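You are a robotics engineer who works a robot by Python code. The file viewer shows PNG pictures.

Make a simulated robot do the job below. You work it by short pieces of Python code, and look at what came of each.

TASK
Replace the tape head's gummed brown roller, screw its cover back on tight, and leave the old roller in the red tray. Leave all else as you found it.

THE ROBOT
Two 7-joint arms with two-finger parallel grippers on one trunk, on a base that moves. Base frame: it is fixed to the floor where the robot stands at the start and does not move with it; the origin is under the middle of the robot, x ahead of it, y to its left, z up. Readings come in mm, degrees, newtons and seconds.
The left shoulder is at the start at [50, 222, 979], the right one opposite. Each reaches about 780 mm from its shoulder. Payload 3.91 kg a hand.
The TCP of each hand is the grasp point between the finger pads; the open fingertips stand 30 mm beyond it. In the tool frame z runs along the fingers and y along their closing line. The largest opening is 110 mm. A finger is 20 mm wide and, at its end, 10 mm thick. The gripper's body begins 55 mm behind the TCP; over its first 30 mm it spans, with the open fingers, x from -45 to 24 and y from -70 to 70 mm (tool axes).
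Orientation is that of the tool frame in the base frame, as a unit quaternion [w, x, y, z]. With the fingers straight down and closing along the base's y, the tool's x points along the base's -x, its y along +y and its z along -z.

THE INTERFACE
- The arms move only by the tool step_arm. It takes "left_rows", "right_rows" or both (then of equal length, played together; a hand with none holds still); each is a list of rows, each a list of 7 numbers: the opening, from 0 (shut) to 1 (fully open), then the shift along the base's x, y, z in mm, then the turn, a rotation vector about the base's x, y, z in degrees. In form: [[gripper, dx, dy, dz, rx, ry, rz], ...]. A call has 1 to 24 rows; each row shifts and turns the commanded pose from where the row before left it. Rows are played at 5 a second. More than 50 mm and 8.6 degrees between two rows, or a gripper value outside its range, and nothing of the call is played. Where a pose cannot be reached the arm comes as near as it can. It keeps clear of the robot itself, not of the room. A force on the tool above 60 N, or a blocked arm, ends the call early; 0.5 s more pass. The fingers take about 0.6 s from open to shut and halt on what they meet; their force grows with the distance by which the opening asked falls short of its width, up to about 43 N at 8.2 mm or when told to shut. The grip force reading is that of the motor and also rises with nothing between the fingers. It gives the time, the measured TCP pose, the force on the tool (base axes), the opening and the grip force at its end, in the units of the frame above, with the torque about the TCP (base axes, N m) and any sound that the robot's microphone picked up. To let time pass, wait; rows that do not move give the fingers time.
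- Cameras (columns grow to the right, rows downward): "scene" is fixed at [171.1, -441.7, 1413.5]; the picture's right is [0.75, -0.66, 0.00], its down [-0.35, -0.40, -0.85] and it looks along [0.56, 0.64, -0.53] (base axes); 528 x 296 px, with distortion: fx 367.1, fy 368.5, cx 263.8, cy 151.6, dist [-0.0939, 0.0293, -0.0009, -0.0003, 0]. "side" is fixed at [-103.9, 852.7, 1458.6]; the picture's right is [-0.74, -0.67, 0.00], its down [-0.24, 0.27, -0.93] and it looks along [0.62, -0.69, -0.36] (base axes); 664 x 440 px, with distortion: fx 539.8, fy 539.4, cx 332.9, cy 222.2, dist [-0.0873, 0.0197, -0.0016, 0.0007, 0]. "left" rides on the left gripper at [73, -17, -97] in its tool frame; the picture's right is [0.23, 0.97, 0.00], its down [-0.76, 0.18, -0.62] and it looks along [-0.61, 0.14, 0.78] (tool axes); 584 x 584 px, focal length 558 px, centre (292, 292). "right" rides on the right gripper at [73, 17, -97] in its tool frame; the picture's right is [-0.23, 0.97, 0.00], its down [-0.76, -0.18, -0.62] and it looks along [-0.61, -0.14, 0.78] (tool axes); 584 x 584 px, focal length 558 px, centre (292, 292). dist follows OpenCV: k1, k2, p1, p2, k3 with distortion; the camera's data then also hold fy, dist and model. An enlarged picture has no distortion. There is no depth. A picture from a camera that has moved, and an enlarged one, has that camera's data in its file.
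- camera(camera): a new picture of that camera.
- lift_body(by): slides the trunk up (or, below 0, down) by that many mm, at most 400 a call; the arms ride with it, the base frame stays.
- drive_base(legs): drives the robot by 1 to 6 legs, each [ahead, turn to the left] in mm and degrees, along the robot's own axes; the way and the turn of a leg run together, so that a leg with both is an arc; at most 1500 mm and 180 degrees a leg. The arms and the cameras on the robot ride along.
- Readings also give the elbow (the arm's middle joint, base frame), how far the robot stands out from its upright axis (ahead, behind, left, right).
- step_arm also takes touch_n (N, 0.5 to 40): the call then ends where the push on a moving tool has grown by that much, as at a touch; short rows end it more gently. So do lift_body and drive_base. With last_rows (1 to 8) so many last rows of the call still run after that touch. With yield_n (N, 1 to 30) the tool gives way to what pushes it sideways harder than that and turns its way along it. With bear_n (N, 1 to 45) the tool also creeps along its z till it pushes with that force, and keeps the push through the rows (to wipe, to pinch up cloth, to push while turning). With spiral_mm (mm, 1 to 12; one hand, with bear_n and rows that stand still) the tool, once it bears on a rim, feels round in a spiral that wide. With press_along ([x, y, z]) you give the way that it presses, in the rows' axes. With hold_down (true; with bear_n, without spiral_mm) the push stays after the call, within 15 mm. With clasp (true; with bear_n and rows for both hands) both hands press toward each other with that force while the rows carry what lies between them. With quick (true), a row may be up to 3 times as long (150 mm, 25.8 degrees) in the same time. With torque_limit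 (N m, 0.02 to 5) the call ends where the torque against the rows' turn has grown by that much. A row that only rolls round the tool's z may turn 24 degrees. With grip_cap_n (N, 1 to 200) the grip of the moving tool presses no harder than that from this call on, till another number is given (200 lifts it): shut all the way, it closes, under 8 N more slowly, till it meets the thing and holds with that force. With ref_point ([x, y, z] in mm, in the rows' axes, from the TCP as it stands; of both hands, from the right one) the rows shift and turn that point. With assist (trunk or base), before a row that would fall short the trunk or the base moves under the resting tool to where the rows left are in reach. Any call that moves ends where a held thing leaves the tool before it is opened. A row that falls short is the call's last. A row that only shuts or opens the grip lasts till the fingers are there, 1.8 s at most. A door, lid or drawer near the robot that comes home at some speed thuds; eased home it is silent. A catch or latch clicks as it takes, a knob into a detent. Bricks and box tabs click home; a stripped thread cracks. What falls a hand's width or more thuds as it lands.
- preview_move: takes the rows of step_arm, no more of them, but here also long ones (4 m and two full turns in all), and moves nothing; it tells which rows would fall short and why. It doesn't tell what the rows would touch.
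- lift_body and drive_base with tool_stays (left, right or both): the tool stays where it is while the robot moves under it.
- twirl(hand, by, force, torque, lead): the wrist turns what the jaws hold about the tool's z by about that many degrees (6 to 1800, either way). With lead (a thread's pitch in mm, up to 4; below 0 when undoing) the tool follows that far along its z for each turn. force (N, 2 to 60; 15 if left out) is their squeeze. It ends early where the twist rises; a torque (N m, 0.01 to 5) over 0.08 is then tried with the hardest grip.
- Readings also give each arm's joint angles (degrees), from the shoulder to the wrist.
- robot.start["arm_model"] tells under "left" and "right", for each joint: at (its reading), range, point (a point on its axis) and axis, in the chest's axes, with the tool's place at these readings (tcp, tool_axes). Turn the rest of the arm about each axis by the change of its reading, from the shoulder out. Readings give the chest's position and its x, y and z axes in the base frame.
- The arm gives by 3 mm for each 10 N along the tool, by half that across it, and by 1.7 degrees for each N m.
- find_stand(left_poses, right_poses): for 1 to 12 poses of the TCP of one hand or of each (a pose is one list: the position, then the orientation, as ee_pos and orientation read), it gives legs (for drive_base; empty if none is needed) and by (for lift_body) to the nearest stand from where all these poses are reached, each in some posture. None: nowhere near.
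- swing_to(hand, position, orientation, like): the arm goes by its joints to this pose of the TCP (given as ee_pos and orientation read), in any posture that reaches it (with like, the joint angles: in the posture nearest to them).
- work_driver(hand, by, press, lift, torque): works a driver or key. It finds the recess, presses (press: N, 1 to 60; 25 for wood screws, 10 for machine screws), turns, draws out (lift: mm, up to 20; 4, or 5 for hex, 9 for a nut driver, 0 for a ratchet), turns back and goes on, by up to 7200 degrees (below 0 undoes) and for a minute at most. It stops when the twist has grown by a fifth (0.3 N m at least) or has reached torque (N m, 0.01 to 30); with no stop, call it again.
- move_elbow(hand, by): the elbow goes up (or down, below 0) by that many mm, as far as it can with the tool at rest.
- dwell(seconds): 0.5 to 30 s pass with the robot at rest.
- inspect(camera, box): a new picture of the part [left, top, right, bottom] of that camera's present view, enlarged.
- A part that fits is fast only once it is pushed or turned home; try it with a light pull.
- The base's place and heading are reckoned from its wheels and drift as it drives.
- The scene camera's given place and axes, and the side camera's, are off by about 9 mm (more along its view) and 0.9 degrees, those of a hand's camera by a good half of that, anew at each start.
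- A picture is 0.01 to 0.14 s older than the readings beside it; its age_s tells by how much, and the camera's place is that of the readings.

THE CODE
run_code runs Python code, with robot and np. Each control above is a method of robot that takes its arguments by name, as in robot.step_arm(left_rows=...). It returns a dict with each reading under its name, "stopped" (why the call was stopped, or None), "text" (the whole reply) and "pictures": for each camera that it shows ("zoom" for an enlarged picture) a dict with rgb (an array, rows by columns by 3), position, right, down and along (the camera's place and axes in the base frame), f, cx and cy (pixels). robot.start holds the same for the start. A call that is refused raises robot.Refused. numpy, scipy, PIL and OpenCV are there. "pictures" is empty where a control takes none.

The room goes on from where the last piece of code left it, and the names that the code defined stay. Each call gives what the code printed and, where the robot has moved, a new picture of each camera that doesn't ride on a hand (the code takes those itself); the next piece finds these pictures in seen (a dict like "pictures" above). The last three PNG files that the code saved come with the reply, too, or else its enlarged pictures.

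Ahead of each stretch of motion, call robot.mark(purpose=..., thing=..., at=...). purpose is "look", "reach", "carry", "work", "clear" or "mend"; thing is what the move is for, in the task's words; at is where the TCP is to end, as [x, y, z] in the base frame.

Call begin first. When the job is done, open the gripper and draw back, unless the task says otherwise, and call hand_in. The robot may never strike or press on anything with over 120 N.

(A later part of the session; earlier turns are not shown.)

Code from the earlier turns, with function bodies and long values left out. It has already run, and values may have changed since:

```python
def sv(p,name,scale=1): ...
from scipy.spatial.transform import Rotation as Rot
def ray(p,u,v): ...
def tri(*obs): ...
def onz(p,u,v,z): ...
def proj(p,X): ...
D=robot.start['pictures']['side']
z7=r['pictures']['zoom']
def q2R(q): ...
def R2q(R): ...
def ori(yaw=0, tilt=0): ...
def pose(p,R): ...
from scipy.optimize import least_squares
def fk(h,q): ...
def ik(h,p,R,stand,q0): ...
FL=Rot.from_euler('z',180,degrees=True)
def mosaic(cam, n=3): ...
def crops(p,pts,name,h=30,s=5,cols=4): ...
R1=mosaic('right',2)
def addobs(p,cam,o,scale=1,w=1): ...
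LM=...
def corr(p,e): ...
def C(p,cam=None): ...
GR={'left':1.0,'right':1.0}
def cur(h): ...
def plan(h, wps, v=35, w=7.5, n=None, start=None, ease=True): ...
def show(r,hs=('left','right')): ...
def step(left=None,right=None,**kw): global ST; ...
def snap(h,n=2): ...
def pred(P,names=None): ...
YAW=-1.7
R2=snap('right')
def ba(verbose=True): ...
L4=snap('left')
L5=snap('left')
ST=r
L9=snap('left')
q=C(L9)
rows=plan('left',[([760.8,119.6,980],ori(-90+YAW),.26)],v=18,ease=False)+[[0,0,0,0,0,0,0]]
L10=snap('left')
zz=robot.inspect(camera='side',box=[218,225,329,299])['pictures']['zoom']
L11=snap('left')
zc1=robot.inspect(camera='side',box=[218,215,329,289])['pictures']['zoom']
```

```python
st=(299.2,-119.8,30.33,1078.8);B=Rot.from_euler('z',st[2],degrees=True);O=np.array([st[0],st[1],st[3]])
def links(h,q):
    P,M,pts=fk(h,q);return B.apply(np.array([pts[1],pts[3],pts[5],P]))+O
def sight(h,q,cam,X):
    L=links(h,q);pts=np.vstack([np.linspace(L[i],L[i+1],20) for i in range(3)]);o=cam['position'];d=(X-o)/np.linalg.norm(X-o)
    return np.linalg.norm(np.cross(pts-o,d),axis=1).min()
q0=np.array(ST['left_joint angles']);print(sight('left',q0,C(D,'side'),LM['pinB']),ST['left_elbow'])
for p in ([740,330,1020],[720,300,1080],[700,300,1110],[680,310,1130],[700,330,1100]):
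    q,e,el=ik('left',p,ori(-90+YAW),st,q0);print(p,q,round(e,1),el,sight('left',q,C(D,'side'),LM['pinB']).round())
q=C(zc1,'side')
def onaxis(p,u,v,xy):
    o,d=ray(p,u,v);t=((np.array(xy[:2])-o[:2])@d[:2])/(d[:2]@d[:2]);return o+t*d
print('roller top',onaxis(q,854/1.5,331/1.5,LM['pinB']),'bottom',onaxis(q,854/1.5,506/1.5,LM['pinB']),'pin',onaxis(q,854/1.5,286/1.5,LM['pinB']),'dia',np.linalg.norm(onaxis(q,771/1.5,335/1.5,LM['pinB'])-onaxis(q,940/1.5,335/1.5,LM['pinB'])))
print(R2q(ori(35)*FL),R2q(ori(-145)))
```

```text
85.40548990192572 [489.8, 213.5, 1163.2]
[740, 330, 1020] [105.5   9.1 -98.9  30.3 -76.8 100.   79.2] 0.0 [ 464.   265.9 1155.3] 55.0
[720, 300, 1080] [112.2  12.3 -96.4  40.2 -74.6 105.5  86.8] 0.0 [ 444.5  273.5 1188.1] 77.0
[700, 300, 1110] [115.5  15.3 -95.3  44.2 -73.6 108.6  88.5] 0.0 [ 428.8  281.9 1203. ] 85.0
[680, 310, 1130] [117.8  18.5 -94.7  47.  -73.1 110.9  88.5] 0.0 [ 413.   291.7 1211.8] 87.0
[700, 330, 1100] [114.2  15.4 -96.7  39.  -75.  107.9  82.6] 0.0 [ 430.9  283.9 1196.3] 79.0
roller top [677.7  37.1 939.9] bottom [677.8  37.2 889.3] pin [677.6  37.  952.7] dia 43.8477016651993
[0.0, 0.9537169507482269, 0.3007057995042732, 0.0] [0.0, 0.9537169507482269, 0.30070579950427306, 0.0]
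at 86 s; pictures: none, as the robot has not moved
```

```python
lr=plan('left',[([755,135,1030],None,None),([700,310,1100],None,None)],n=9)+[[0,0,0,0,0,0,0]]*4
rr=plan('right',[([677.6,30,1045],ori(-145),.58)],n=13)
print(robot.preview_move(left_rows=lr,right_rows=rr)['text'])
robot.mark(purpose='reach',thing="gummed brown roller",at=[677.6,37,940])
step(lr,rr)
R3=snap('right');sv(R3,'a.png')
o=pred(R3,['pinB','stud','pinG','pinY','sFR','sFL','sBR']);print(o);crops(R3,o,'c.png')
```

```text
every row is in reach
t 88.8 stopped: None {"left joints allow a turn about the tool's z of": [260.0, -90.0], "right joints allow a turn about the tool's z of": [140.0, -240.0]} chest [299.3, -119.6, 1078.9]
  left [700.4, 310.9, 1100.0] [-0.001, 0.717, 0.697, 0.002] F [0.0, 0.8, -3.6] M [0.01, -0.11, -0.03] w 11.7 43.2 q [114.9, 16.2, -96.8, 44.3, -73.3, 107.1, 87.2]
  right [676.7, 31.4, 1044.6] [-0.001, 0.954, 0.3, 0.002] F [0.7, 0.1, 0.7] M [0.01, -0.03, -0.01] w 65.2 0.0 q [135.6, 19.7, -117.5, 97.2, -48.5, 78.8, 58.0]
{'pinB': (np.float64(615.0), np.float64(241.0)), 'sFR': (np.float64(795.0), np.float64(197.0))}
at 89 s; pictures: scene, side, a.png, c.png
```

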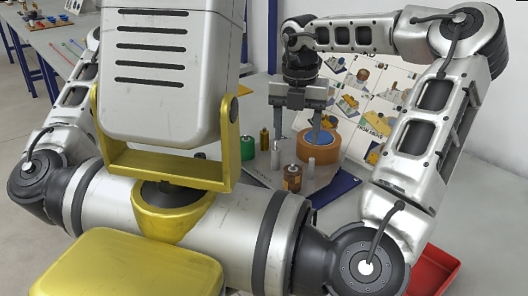

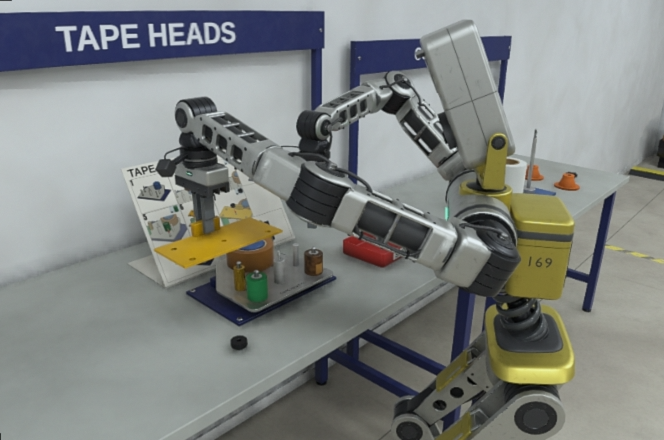

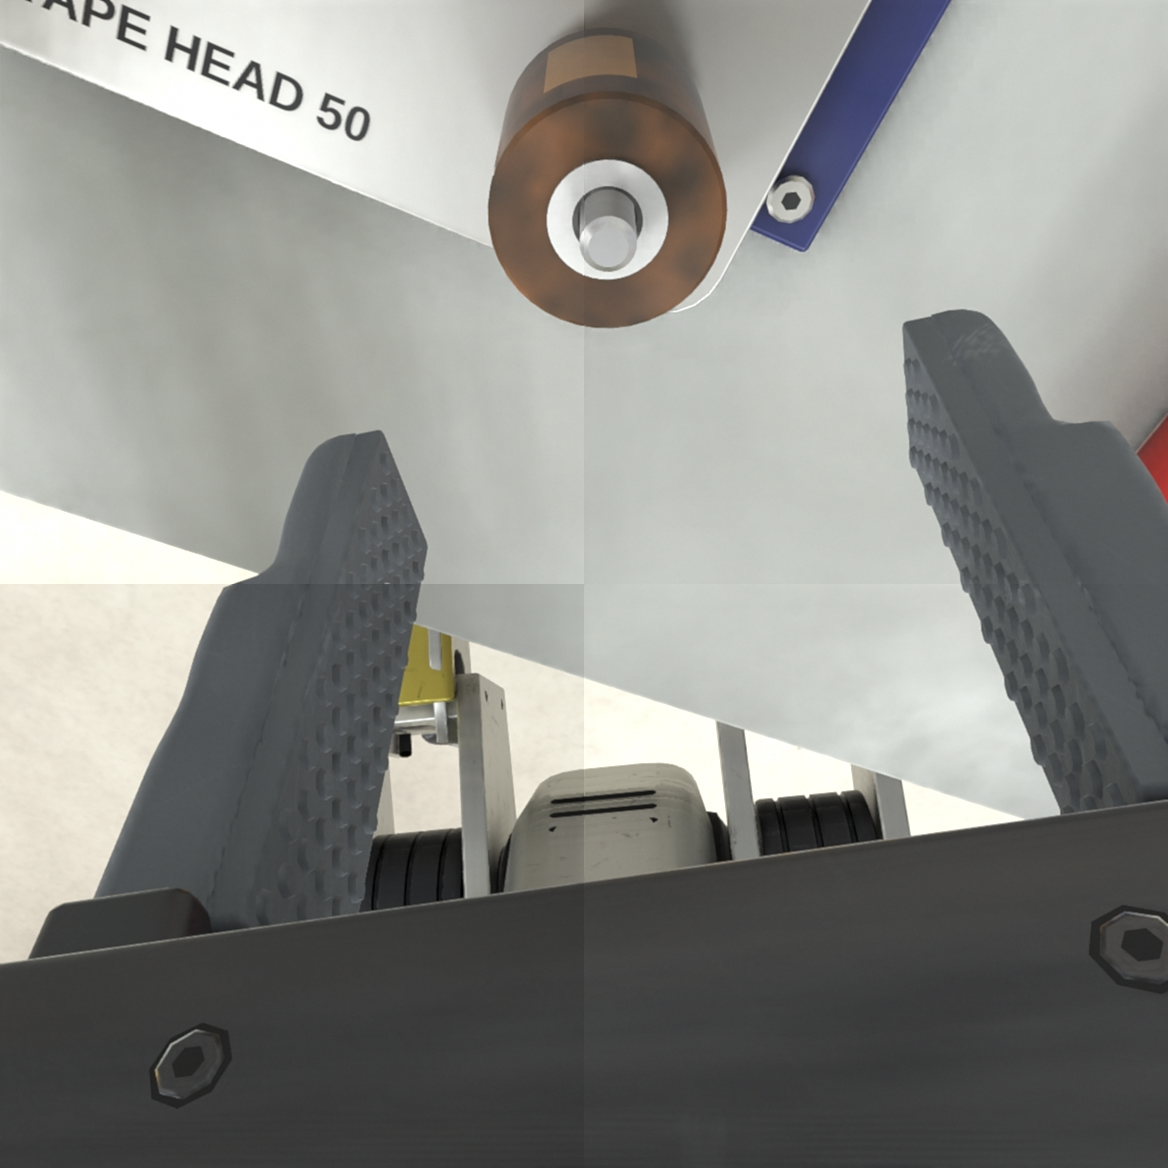

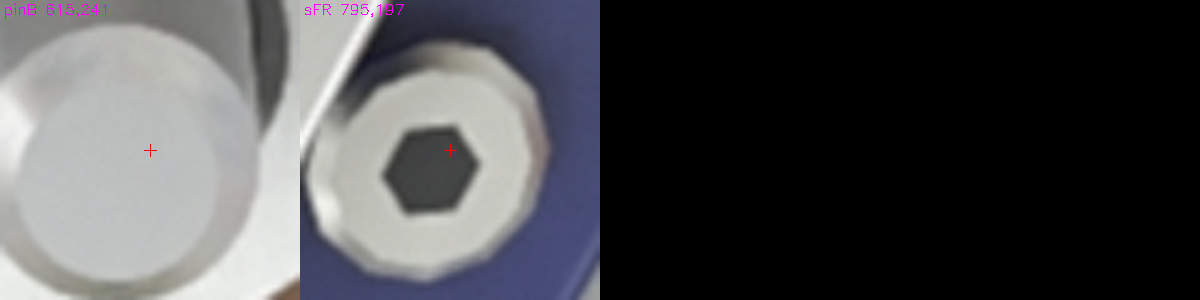

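```python
addobs(R3,'right',{'pinB':(608.4,247.4),'sFR':(791.2,201),'f+-':(382,430),'f--':(428,546),'f++':(903,323)})
ba(False)
pb=onz(C(R3),608.4,247.4,LM['pinB'][2]);print(pb)
tg=(pb+LM['pinB'])/2
assert np.linalg.norm(tg[:2]-[677.6,37])<3
step(right=plan('right',[([tg[0],tg[1],990],ori(-145),None),([tg[0],tg[1],942],None,.54)],v=28)+[[.345,0,0,0,0,0,0]])
OLD=cur('right')
R4=snap('right');sv(R4,'a.png')
```

```text
cost 104.6 dof 105
left [2.59, 3.41, -6.43, -0.4, -0.17, -0.2]
right [-7.67, -2.37, 3.32, 0.19, -0.24, 0.02]
scene [-2.8, -2.95, 38.47, -0.08, 0.49, 0.25]
side [-9.43, 0.75, -1.32, -0.12, 0.77, -0.2]
pinG [682.9 205.3 952.7] [0.4 0.5 0.6]
pinY [741.8 203.7 952.7] [0.4 0.5 0.6]
pinB [677.3  37.2 952.7] [0.3 0.3 0.6]
stud [704.8 120.6 963.8] [0.2 0.2 0.5]
FL [668.8 230.6 946. ] [0.4 0.5 0.6]
FR [662.1  13.2 946. ] [0.4 0.4 0.6]
BR [762.4   9.9 946. ] [0.5 0.4 0.6]
BL [769.6 227.5 946.1] [0.6 0.6 0.6]
sFR [672.6 -15.1 861.7] [0.4 0.4 1. ]
sBR [846.9 -20.7 861.7] [0.9 0.7 1. ]
sFL [681.3 258.  861.7] [0.7 0.7 1. ]
sBL [856.  252.9 861.8] [0.7 0.7 1. ]
[676.5  37.  952.7]
t 90.7 stopped: None {"right joints allow a turn about the tool's z of": [130.0, -240.0]} chest [299.2, -119.7, 1079.2]
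  right [675.4, 35.3, 941.9] [0.001, 0.954, 0.301, 0.0] F [0.2, -1.0, 0.4] M [0.0, 0.04, 0.02] w 43.1 25.8 q [127.1, 17.1, -124.2, 103.3, -57.1, 64.9, 63.1]
at 91 s; pictures: scene, side, a.png
```

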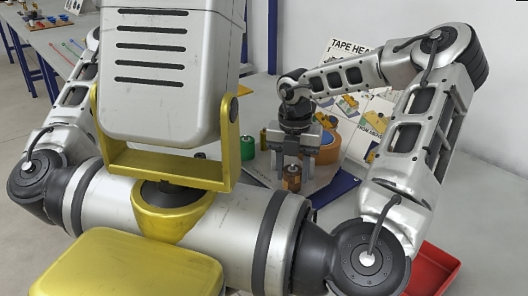

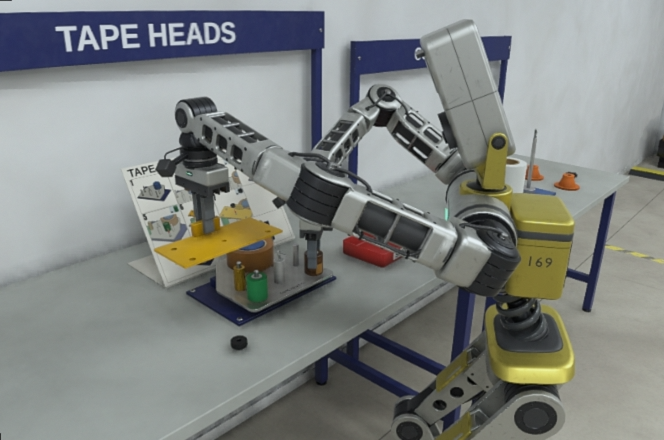

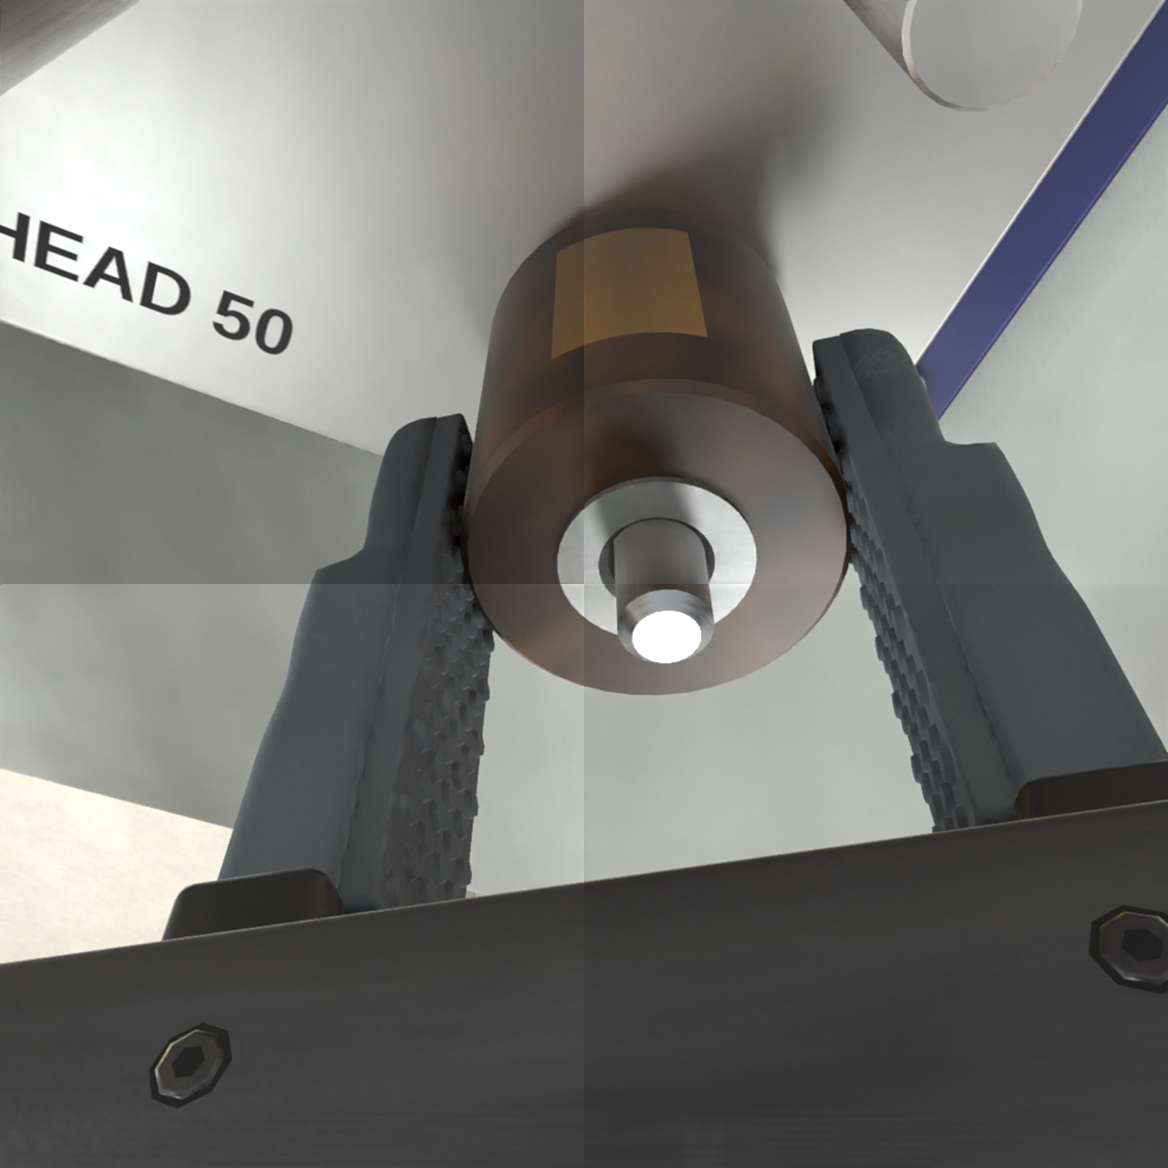

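```python
addobs(R4,'right',{'pinB':(666.5,636.5),'f+-':(463,413),'f++':(812,342)})
robot.mark(purpose='carry',thing="gummed brown roller",at=[685,-235,905])
step(right=[[.345,0,0,5,0,0,0]]+[[.345,0,0,15,0,0,0]]*5,touch_n=20)
print('tray',[onz(C(R2),u/.6,v/.6,888) for u,v in [(550,25),(446,337),(222,298)]],tri((C(R2),545/.6,32/.6),(C(R1),205,277)))
R5=snap('right');sv(R5,'a.png',.6)
zz=robot.inspect(camera='side',box=[255,215,366,289])['pictures']['zoom'];sv(zz,'b.png',1.5)
rows=plan('right',[([680,-60,1025],None,None),([688,-205,985],ori(-160),None),([688,-235,945],ori(-165),None),([688,-235,915],None,None)])
print(robot.preview_move(right_rows=rows)['text'])
```

```text
t 94.3 stopped: None {"right joints allow a turn about the tool's z of": [130.0, -240.0]} chest [299.3, -119.6, 1079.2]
  right [678.6, 36.4, 1023.2] [0.001, 0.954, 0.301, 0.001] F [0.3, -1.1, -0.7] M [-0.02, 0.01, 0.0] w 43.1 25.4 q [133.4, 19.1, -118.3, 98.3, -50.5, 76.4, 59.1]
tray [array([ 747.4, -150.5,  888. ]), array([ 752.3, -328.2,  888. ]), array([ 616.2, -327.5,  888. ])] (array([ 746.2, -152.5,  888.8]), array([1.1, 1.1]))
every row is in reach
at 94 s; pictures: scene, side, a.png, b.png
```

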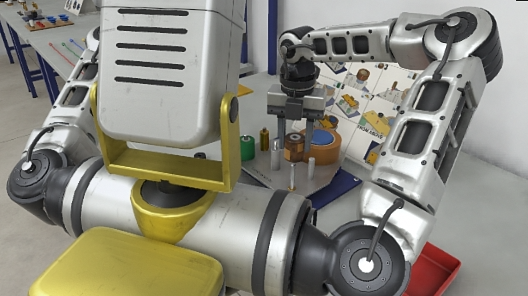

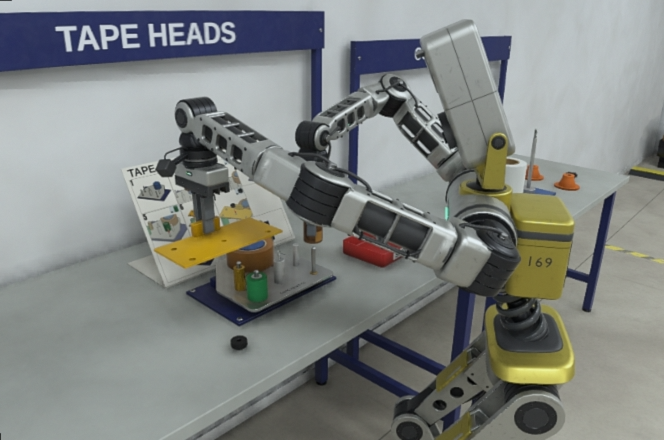

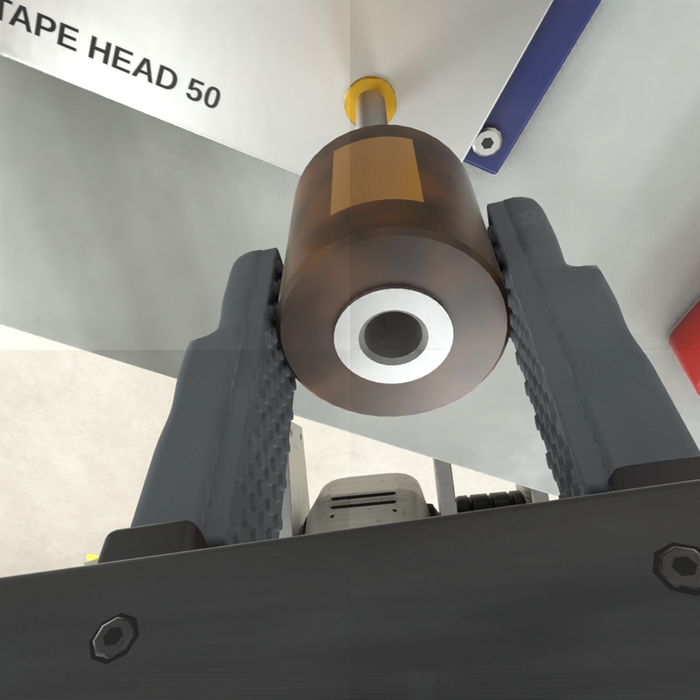

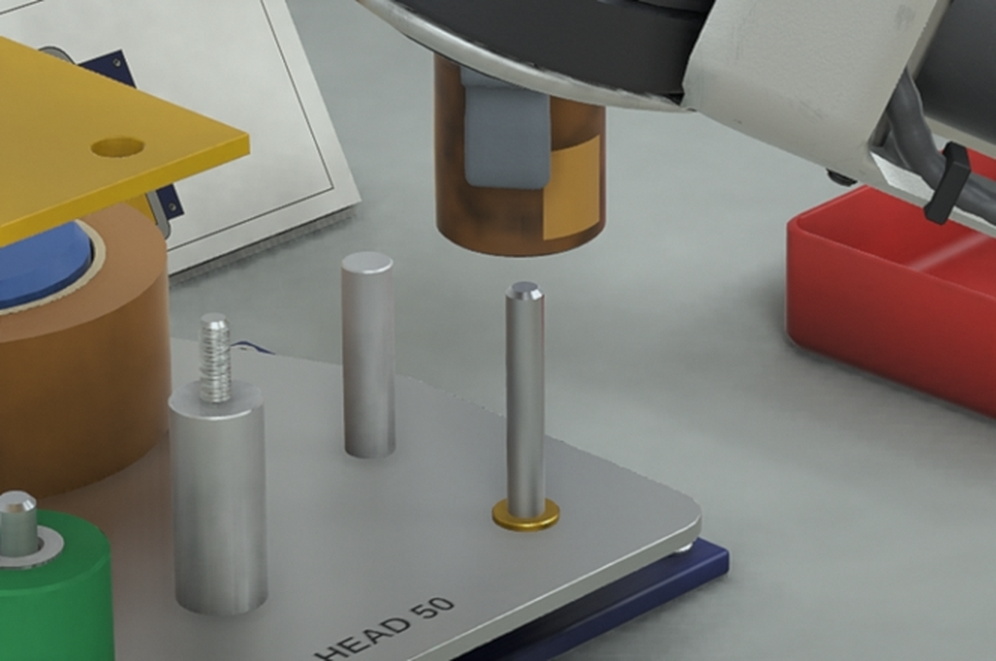

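```python
step(right=rows)
if not ST['stopped']:
    step(right=[[.345,0,0,-2,0,0,0]]*9,touch_n=3)
R6=snap('right');sv(R6,'a.png',.6)
print('spare',onz(C(z7,'side'),459/1.5,424/1.5,851),onz(C(z7,'side'),457/1.5,244/1.5,903))
q=C(z7,'side');o,d=ray(q,457/1.5,244/1.5);print('by size',o+d*(44*q['f']/((538-377)/1.5))/(d@q['along']))
```

```text
t 96.9 stopped: None {"right joints allow a turn about the tool's z of": [100.0, -240.0]} chest [299.4, -119.6, 1078.5]
  right [687.4, -234.9, 914.4] [0.0, 0.991, 0.131, -0.004] F [-0.4, -0.2, -1.0] M [-0.01, 0.01, -0.02] w 43.1 25.9 q [134.6, 83.9, -129.5, 139.6, -83.1, 90.1, 69.4]
t 98.5 stopped: stopped in row 6 (right hand): the force on the tool changed by as much as was asked; the commanded pose now lies on the row's line, as far along as the tool got {"right joints allow a turn about the tool's z of": [100.0, -240.0], 'stopped in row 6 (right hand)': "the force on the tool changed by as much as was asked; the commanded pose now lies on the row's line, as far along as the tool got"} chest [299.2, -119.6, 1078.4]
  right [686.0, -235.0, 908.1] [0.001, 0.991, 0.131, -0.003] F [0.0, -0.9, 0.8] M [0.0, -0.02, 0.0] w 43.1 26.3 q [133.4, 84.1, -129.8, 139.8, -84.5, 89.2, 69.4]
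spare [1120.4 -377.1  851. ] [1119.5 -376.3  903. ]
by size [1131.8 -388.8  897.4]
at 99 s; pictures: scene, side, a.png
```

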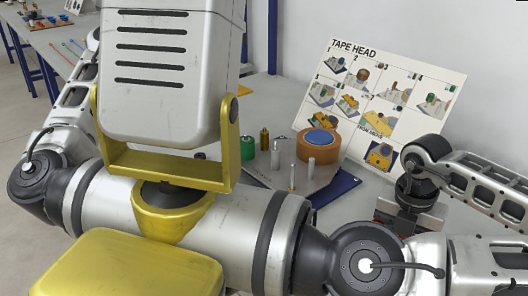

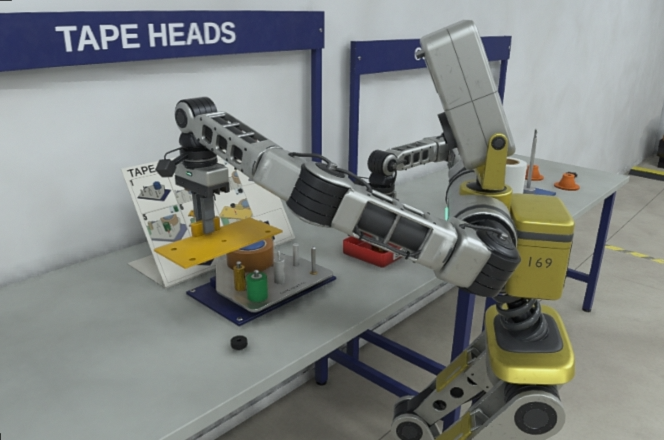

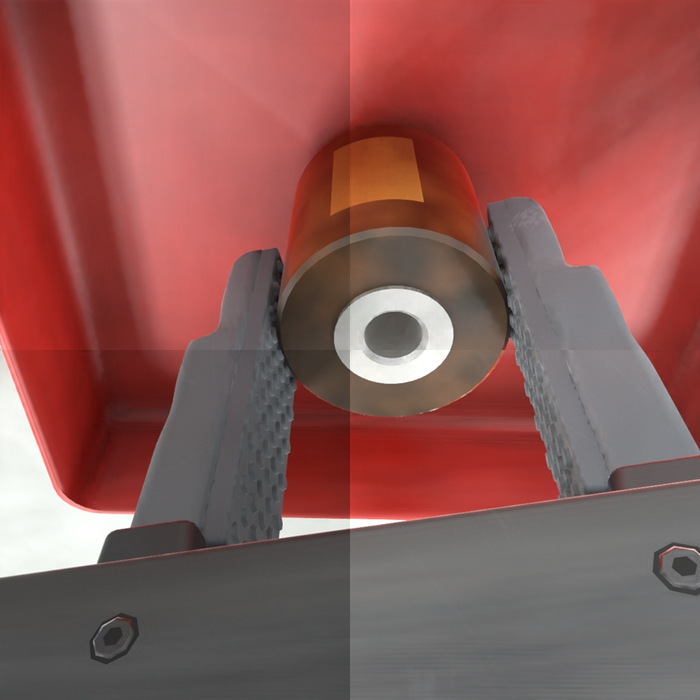

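```python
print('post',onz(C(z7,'side'),643/1.5,293/1.5,851),'back',onz(C(z7,'side'),300/1.5,365/1.5,851))
TILT=42
p,R=cur('right')
GR['right']=.58
rows=plan('right',[(p+[2,0,55],None,None),([760,-270,995],ori(10,8)*FL,.62),([1000,-355,990],ori(-6,36)*FL,.7),([1080,-373,960],ori(-8,TILT)*FL,.7)],v=40)
pv=robot.preview_move(right_rows=rows)['text'];print(len(rows),pv)
if pv.startswith('every'):
    robot.mark(purpose='clear',thing="gummed brown roller",at=[688,-235,963])
    step(right=[[.58,0,0,0,0,0,0]])
    robot.mark(purpose='reach',thing="new green roller",at=[1125,-380,890])
    step(right=rows)
    R7=snap('right');sv(R7,'a.png')
```

```text
post [1161.4 -495.3  851. ] back [1188.2 -382.8  851. ]
14 every row is in reach
t 99.1 stopped: None {'left_mean force': [-0.08, 0.0, -3.77], 'right_mean force': [0.03, -0.3, -0.03], "right joints allow a turn about the tool's z of": [100.0, -240.0]} chest [299.3, -119.6, 1078.4]
  right [686.2, -234.8, 908.0] [0.001, 0.991, 0.131, -0.003] F [0.3, 0.6, 0.1] M [-0.04, 0.03, -0.03] w 64.0 0.0 q [133.4, 84.0, -129.8, 139.7, -84.5, 89.2, 69.4]
t 102.4 stopped: None {"right joints allow a turn about the tool's z of": [130.0, -220.0]} chest [299.4, -120.0, 1079.5]
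  right [1081.2, -375.0, 959.9] [0.023, 0.931, -0.065, 0.359] F [0.3, -0.2, -0.3] M [-0.01, -0.01, 0.01] w 75.2 0.0 q [115.4, 70.2, -122.2, 69.0, -107.5, 52.3, 45.2]
at 102 s; pictures: scene, side, a.png
```

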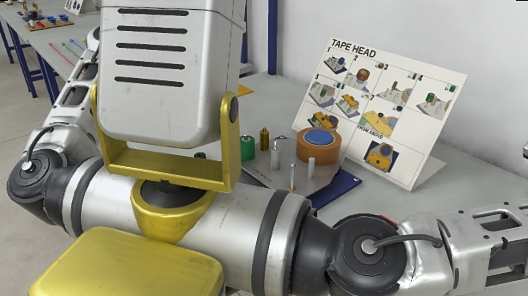

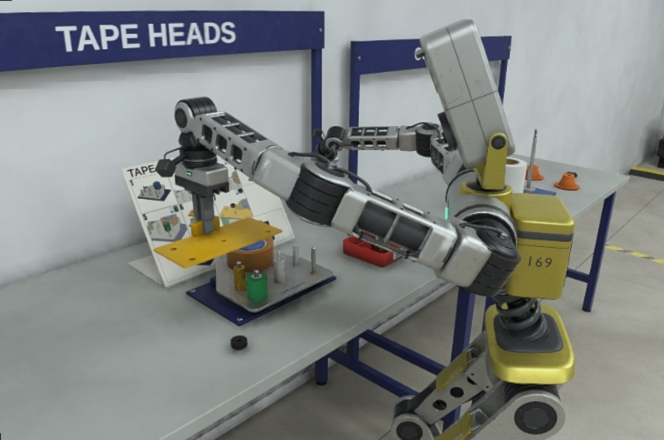

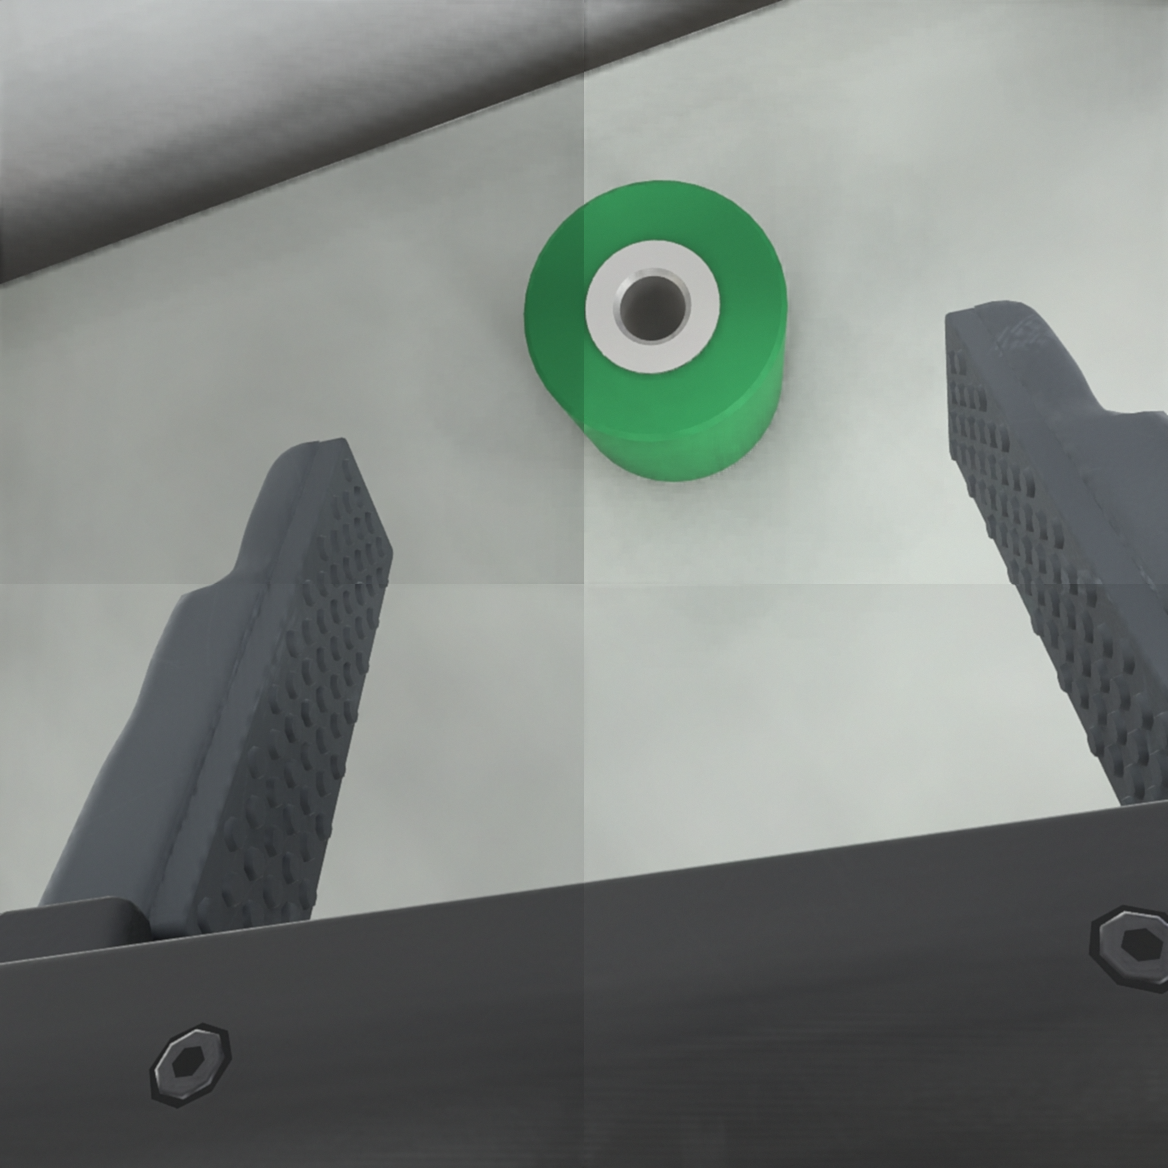

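```python
ba(False)
from scipy.ndimage import map_coordinates,gaussian_filter
def edgepts(P,c,r0,r1,ch=2,sign=-1,angs=None):
    im=gaussian_filter(P['rgb'][...,ch].astype(float),1);pts=[]
    for a in (np.radians(np.arange(0,360,6)) if angs is None else np.radians(angs)):
        rs=np.arange(r0,r1,.25);u=c[0]+rs*np.cos(a);v=c[1]+rs*np.sin(a)
        g=np.gradient(map_coordinates(im,[v-.5,u-.5],order=1))*sign;i=np.argmax(gaussian_filter(g,2));pts.append((u[i],v[i]))
    return np.array(pts)
def circ(q,pts,z):
    X=np.array([onz(q,u,v,z)[:2] for u,v in pts])
    s=least_squares(lambda x:np.linalg.norm(X-x[:2],axis=1)-x[2],np.r_[X.mean(0),10],loss='cauchy',f_scale=.1)
    return s.x,np.median(abs(s.fun))
np.set_printoptions(precision=2)
print(circ(C(R3),edgepts(R3,(607,219),52,72),940.5),circ(C(R4),edgepts(R4,(657,560),70,112),940.5))
e7=edgepts(R7,(652,307),55,80)
for z in (900,903,906):print(z,circ(C(R7),e7,z))
```

```text
cost 119.0 dof 111
left [2.51, 3.5, -6.34, -0.35, -0.14, -0.2]
right [-7.4, -1.93, 3.41, 0.27, -0.27, 0.0]
scene [-2.73, -3.21, 37.96, -0.12, 0.49, 0.25]
side [-8.87, 0.93, -1.31, -0.12, 0.74, -0.22]
pinG [682.9 205.3 952.4] [0.4 0.5 0.5]
pinY [741.8 203.7 952.4] [0.4 0.5 0.5]
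pinB [677.4  37.1 952.4] [0.3 0.3 0.5]
stud [704.9 120.6 963.5] [0.2 0.2 0.5]
FL [668.8 230.6 945.7] [0.4 0.5 0.5]
FR [662.2  13.2 945.7] [0.4 0.4 0.6]
BR [762.5   9.8 945.7] [0.5 0.4 0.6]
BL [769.6 227.5 945.8] [0.6 0.6 0.6]
sFR [672.8 -15.1 861.1] [0.4 0.4 0.9]
sBR [847.1 -20.8 861.1] [0.9 0.7 0.9]
sFL [681.4 258.  861.1] [0.7 0.7 0.9]
sBL [856.1 253.  861.2] [0.7 0.7 0.9]
(array([676.41,  36.83,  10.91]), np.float64(0.01094978685735093)) (array([677.67,  37.51,  10.64]), np.float64(0.019610460387890605))
900 (array([1129.9 , -381.05,   11.02]), np.float64(0.015562040173417557))
903 (array([1128.93, -381.05,   10.83]), np.float64(0.015297972350463596))
906 (array([1127.97, -381.06,   10.65]), np.float64(0.015033946805174558))
at 102 s; pictures: none, as the robot has not moved
```

```python
np.set_printoptions(precision=1)
rows=plan('right',[([1122.5,-380.1,892],ori(-8,TILT)*FL,.56)],v=22)
pv=robot.preview_move(right_rows=rows)['text'];print(len(rows),pv)
if pv.startswith('every'):
    step(right=rows)
    R8=snap('right');sv(R8,'a.png')
```

```text
5 every row is in reach
t 103.9 stopped: None {"right joints allow a turn about the tool's z of": [130.0, -210.0]} chest [299.5, -120.0, 1079.5]
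  right [1123.9, -379.5, 890.7] [0.026, 0.931, -0.063, 0.36] F [-0.3, 0.1, -0.8] M [0.0, -0.02, 0.01] w 60.9 0.0 q [99.0, 60.2, -120.5, 49.4, -97.2, 39.2, 38.5]
at 104 s; pictures: scene, side, a.png
```

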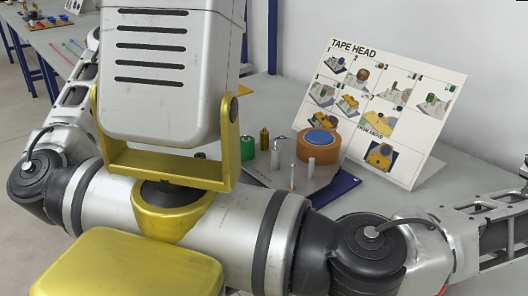

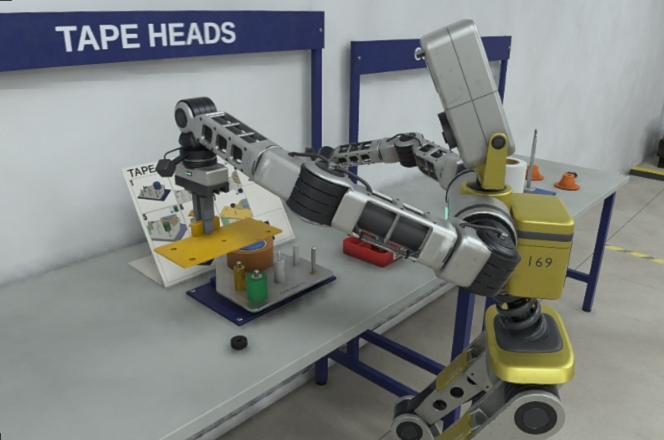

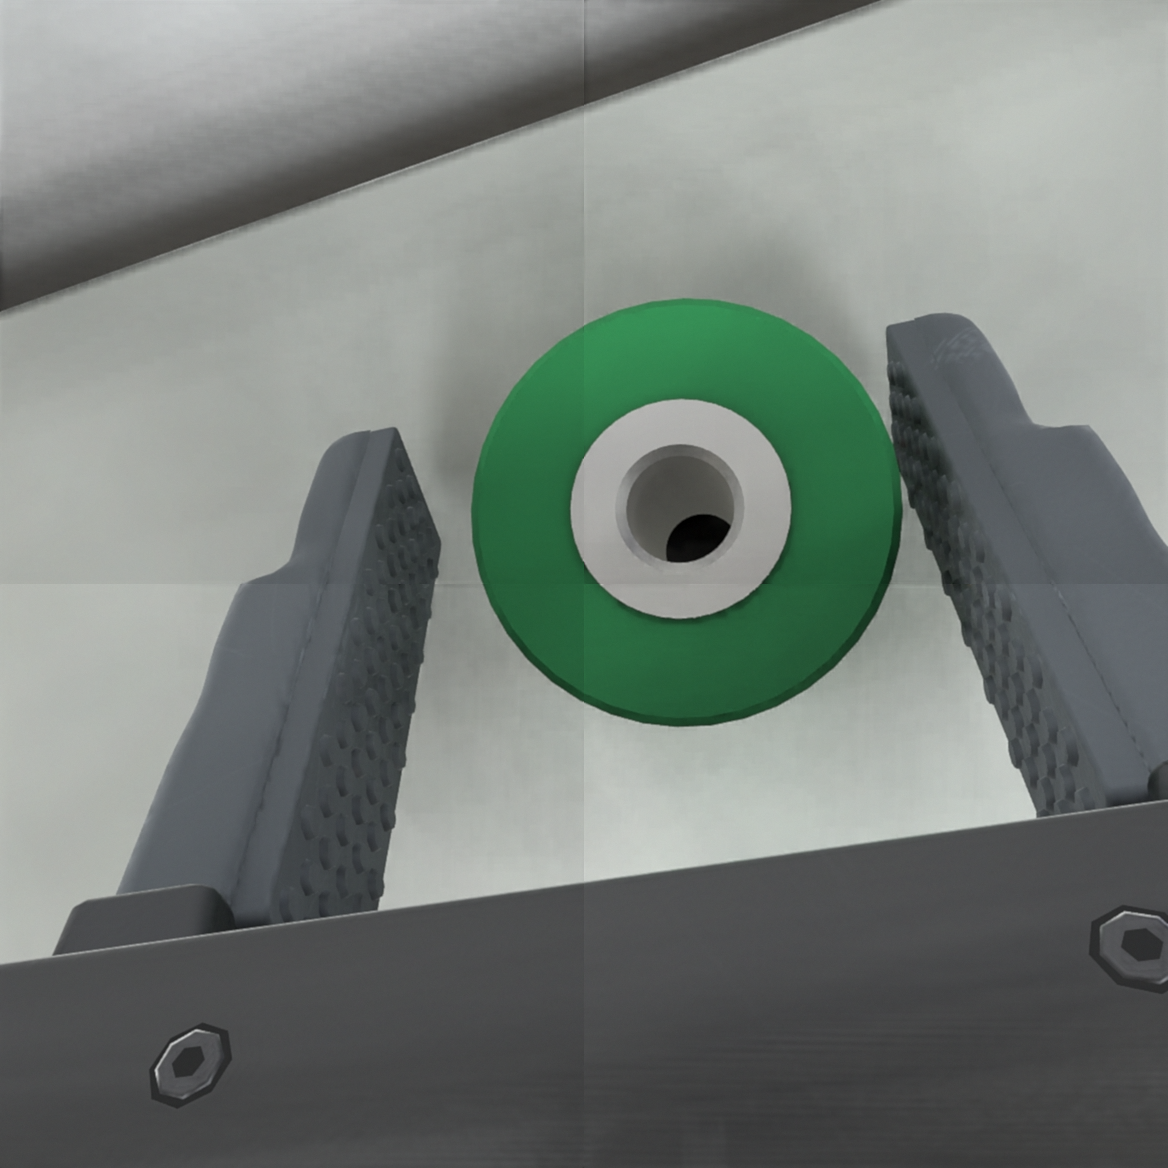

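```python
step(right=[[.32,0,0,0,0,0,0]])
R9=snap('right');NEW=cur('right')
e9=edgepts(R9,(681,509),90,130)
np.set_printoptions(precision=2)
for z in (900,903):print(z,circ(C(R9),e9,z))
c,_=circ(C(R9),e9,902);topT=NEW[1].inv().apply(np.r_[c[:2],902]-NEW[0]);axT=NEW[1].inv().apply([0,0,1]);print(topT,axT)
RZ=lambda a:Rot.from_euler('z',a,degrees=True)
Rp=RZ(43)*NEW[1]
pin=np.array([677.0,37.1,952.4])
tg=pin+[0,0,52+14]-Rp.apply(topT);print(tg)
p,R=cur('right')
rows=plan('right',[(p+[-8,1,40],None,None),([1000,-355,1000],None,None),([830,-250,1020],RZ(16)*R,None),([740,-110,1020],RZ(32)*R,None),(tg+[0,0,10],Rp,None),(tg,None,None)],v=40)
pv=robot.preview_move(right_rows=rows)['text'];print(len(rows),pv)
if pv.startswith('every') and 41<ST['right_gripper_width']<45:
    robot.mark(purpose='carry',thing="new green roller",at=(tg-[0,0,78]).round(1).tolist())
    step(right=rows)
    R10=snap('right');sv(R10,'a.png')
    zs=robot.inspect(camera='side',box=[260,210,371,284])['pictures']['zoom'];sv(zs,'b.png',2)
    zt=robot.inspect(camera='scene',box=[248,138,336,188])['pictures']['zoom'];sv(zt,'c.png',2)
```

```text
t 104.5 stopped: None {'left_mean force': [-0.16, 0.05, -3.19], 'right_mean force': [0.06, -0.48, 0.75], "right joints allow a turn about the tool's z of": [130.0, -210.0]} chest [299.4, -120.0, 1079.5]
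  right [1123.5, -380.0, 891.0] [0.028, 0.93, -0.068, 0.36] F [0.1, -0.6, 0.4] M [0.03, 0.03, 0.02] w 43.4 34.9 q [99.2, 60.2, -120.7, 49.6, -97.7, 39.4, 39.5]
900 (array([1128.71, -382.25,   10.99]), np.float64(1.0622461845545104))
903 (array([1128.62, -382.69,   10.77]), np.float64(1.0236572145487388))
[11.54  1.89 -4.36] [ 0.67  0.   -0.74]
[ 671.33   35.45 1007.4 ]
19 every row is in reach
t 108.9 stopped: None {"right joints allow a turn about the tool's z of": [90.0, -280.0]} chest [300.0, -120.0, 1078.1]
  right [669.0, 35.5, 1008.0] [-0.106, 0.89, 0.281, 0.344] F [0.4, -0.6, -1.3] M [0.01, 0.0, 0.03] w 43.4 35.5 q [124.7, 26.7, -105.6, 130.5, -108.3, 77.3, 102.8]
at 109 s; pictures: scene, side, a.png, b.png, c.png
```

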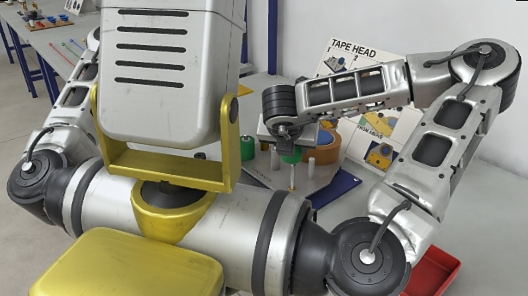

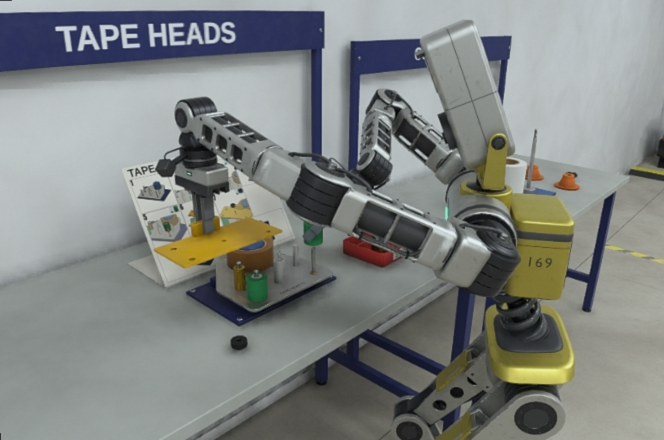

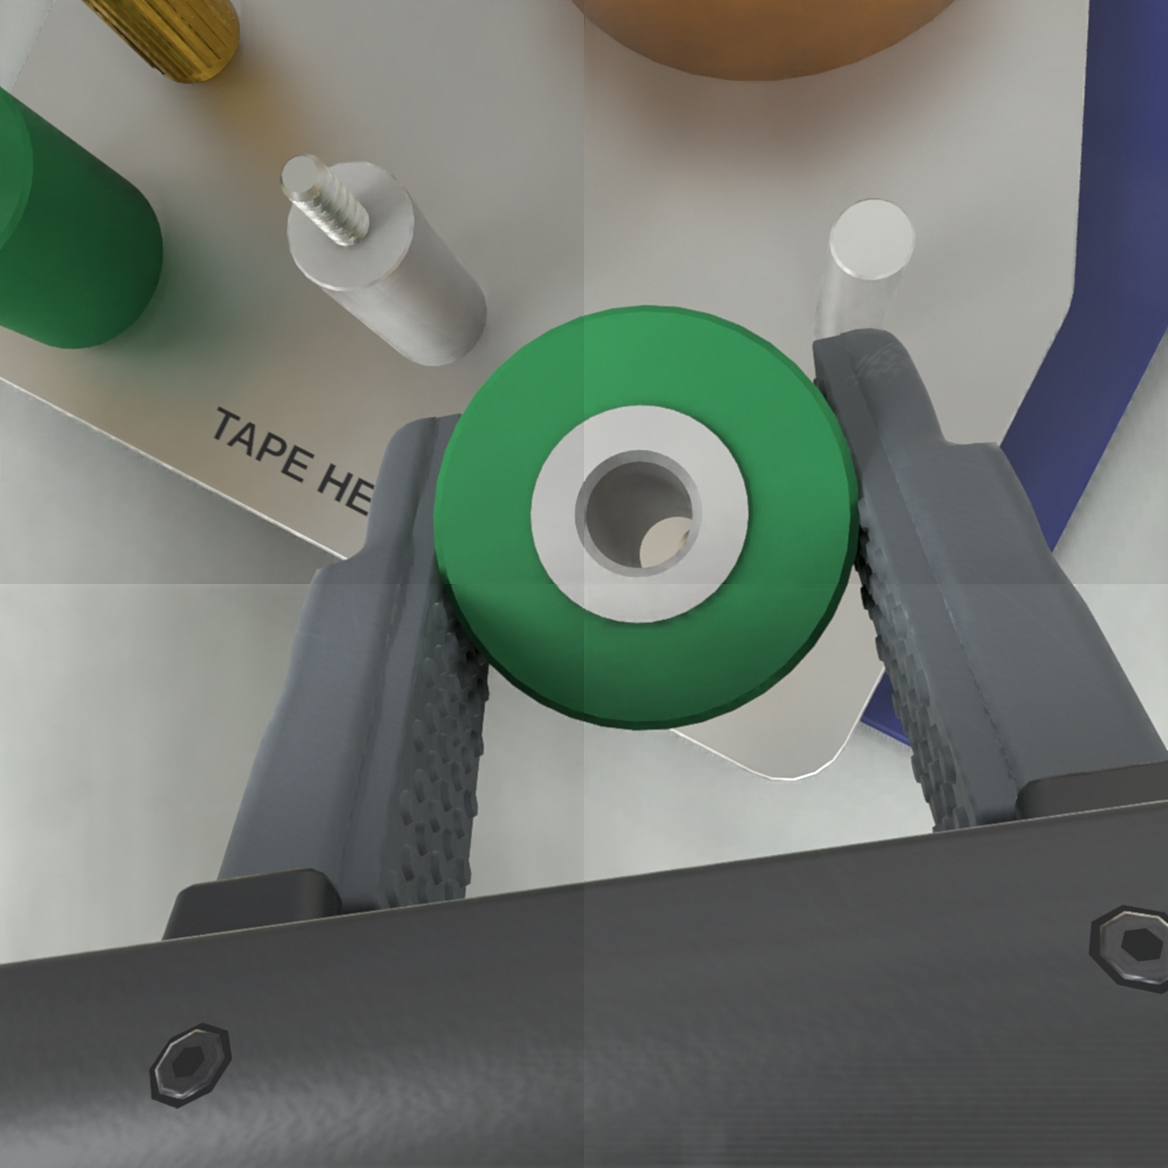

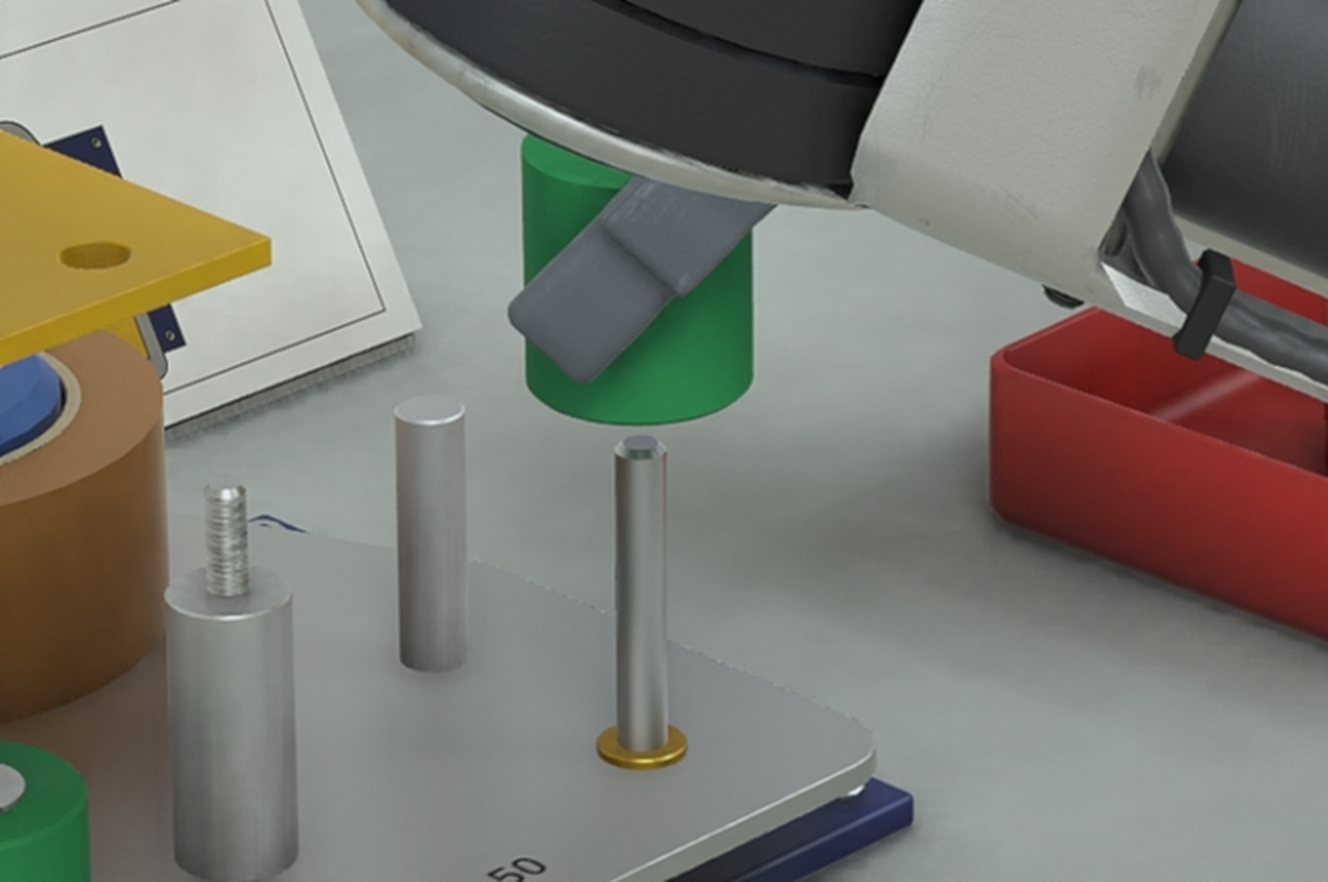

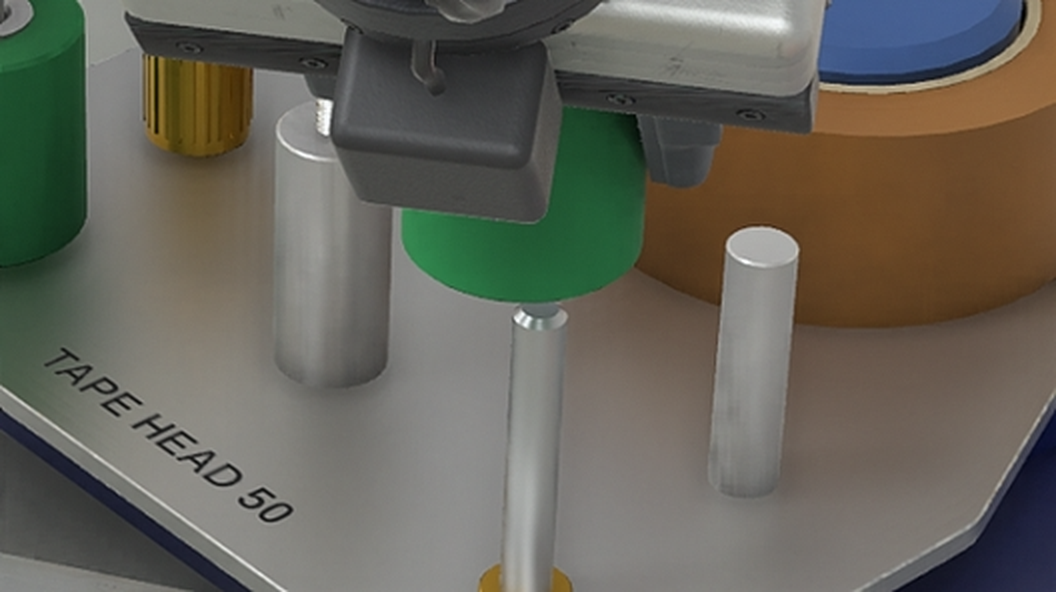

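```python
def offs(p,cam,uv,X):
    # horizontal miss of ray from the vertical axis through X: (normal, distance)
    o,d=ray(C(p,cam),*uv);n=np.array([d[1],-d[0]]);n/=np.linalg.norm(n);return n,(o[:2]-np.array(X[:2]))@n
n1,a1=offs(zs,'side',(640/2,378/2),pin);_,b1=offs(zs,'side',(640.5/2,443/2),pin)
n2,a2=offs(zt,'scene',(522.5/2,228/2),pin);_,b2=offs(zt,'scene',(540/2,319/2),pin)
print(a1,b1,a2,b2,'offset',np.linalg.solve(np.array([n1,n2]),[a1-b1,a2-b2]))
e10=edgepts(R10,(640,514),90,130);q=C(R10)
c,err=circ(q,e10,1018);print(c,err)
sx=onz(q,300,175,LM['stud'][2]);print('stud',sx,'pin by this view',sx+LM['pinB']-LM['stud'],'offset',c[:2]-(sx+LM['pinB']-LM['stud'])[:2])
eb=edgepts(R10,(677,554),28,46,ch=0,angs=np.arange(165,285,5));print('bottom bore',circ(q,eb,967))
e9=edgepts(R9,(640,514),90,130);print(e9.mean(0),e10.mean(0))
print('axis',cur('right')[1].apply(axT)*57.3, 'bottom z',onaxis(C(zs,'side'),640/2,381/2,pin))
```

```text
-0.23014930708448517 -0.20012856842512922 -3.606283926303461 0.3974616937589242 offset [-2.72  2.93]
[675.12  40.12  10.83] 0.011305052208358646
stud [705.17 120.15 963.53] pin by this view [677.74  36.72 952.35] offset [-2.62  3.4 ]
bottom bore (array([675.25,  39.92,   5.43]), np.float64(0.009201498039476785))
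[639.61 514.09] [639.82 514.02]
axis [ 0.08  0.16 57.3 ] bottom z [677.17  37.26 965.4 ]
at 109 s; pictures: none, as the robot has not moved
```

```python
g=.32
step(right=[[g,2.7,-3.1,-3,0,0,0]]+[[g,0,0,-3.5,0,0,0]]*6,touch_n=8)
R11=snap('right');sv(R11,'a.png',.7)
zs=robot.inspect(camera='side',box=[260,210,371,284])['pictures']['zoom'];sv(zs,'b.png',1.2)
```

```text
t 110.8 stopped: None {"right joints allow a turn about the tool's z of": [90.0, -300.0]} chest [300.1, -120.0, 1078.0]
  right [673.3, 33.2, 985.1] [-0.105, 0.89, 0.281, 0.343] F [-0.4, -1.5, -0.6] M [-0.02, 0.01, 0.04] w 43.4 34.7 q [121.7, 26.7, -108.1, 131.8, -113.2, 76.9, 105.2]
at 111 s; pictures: scene, side, a.png, b.png
```

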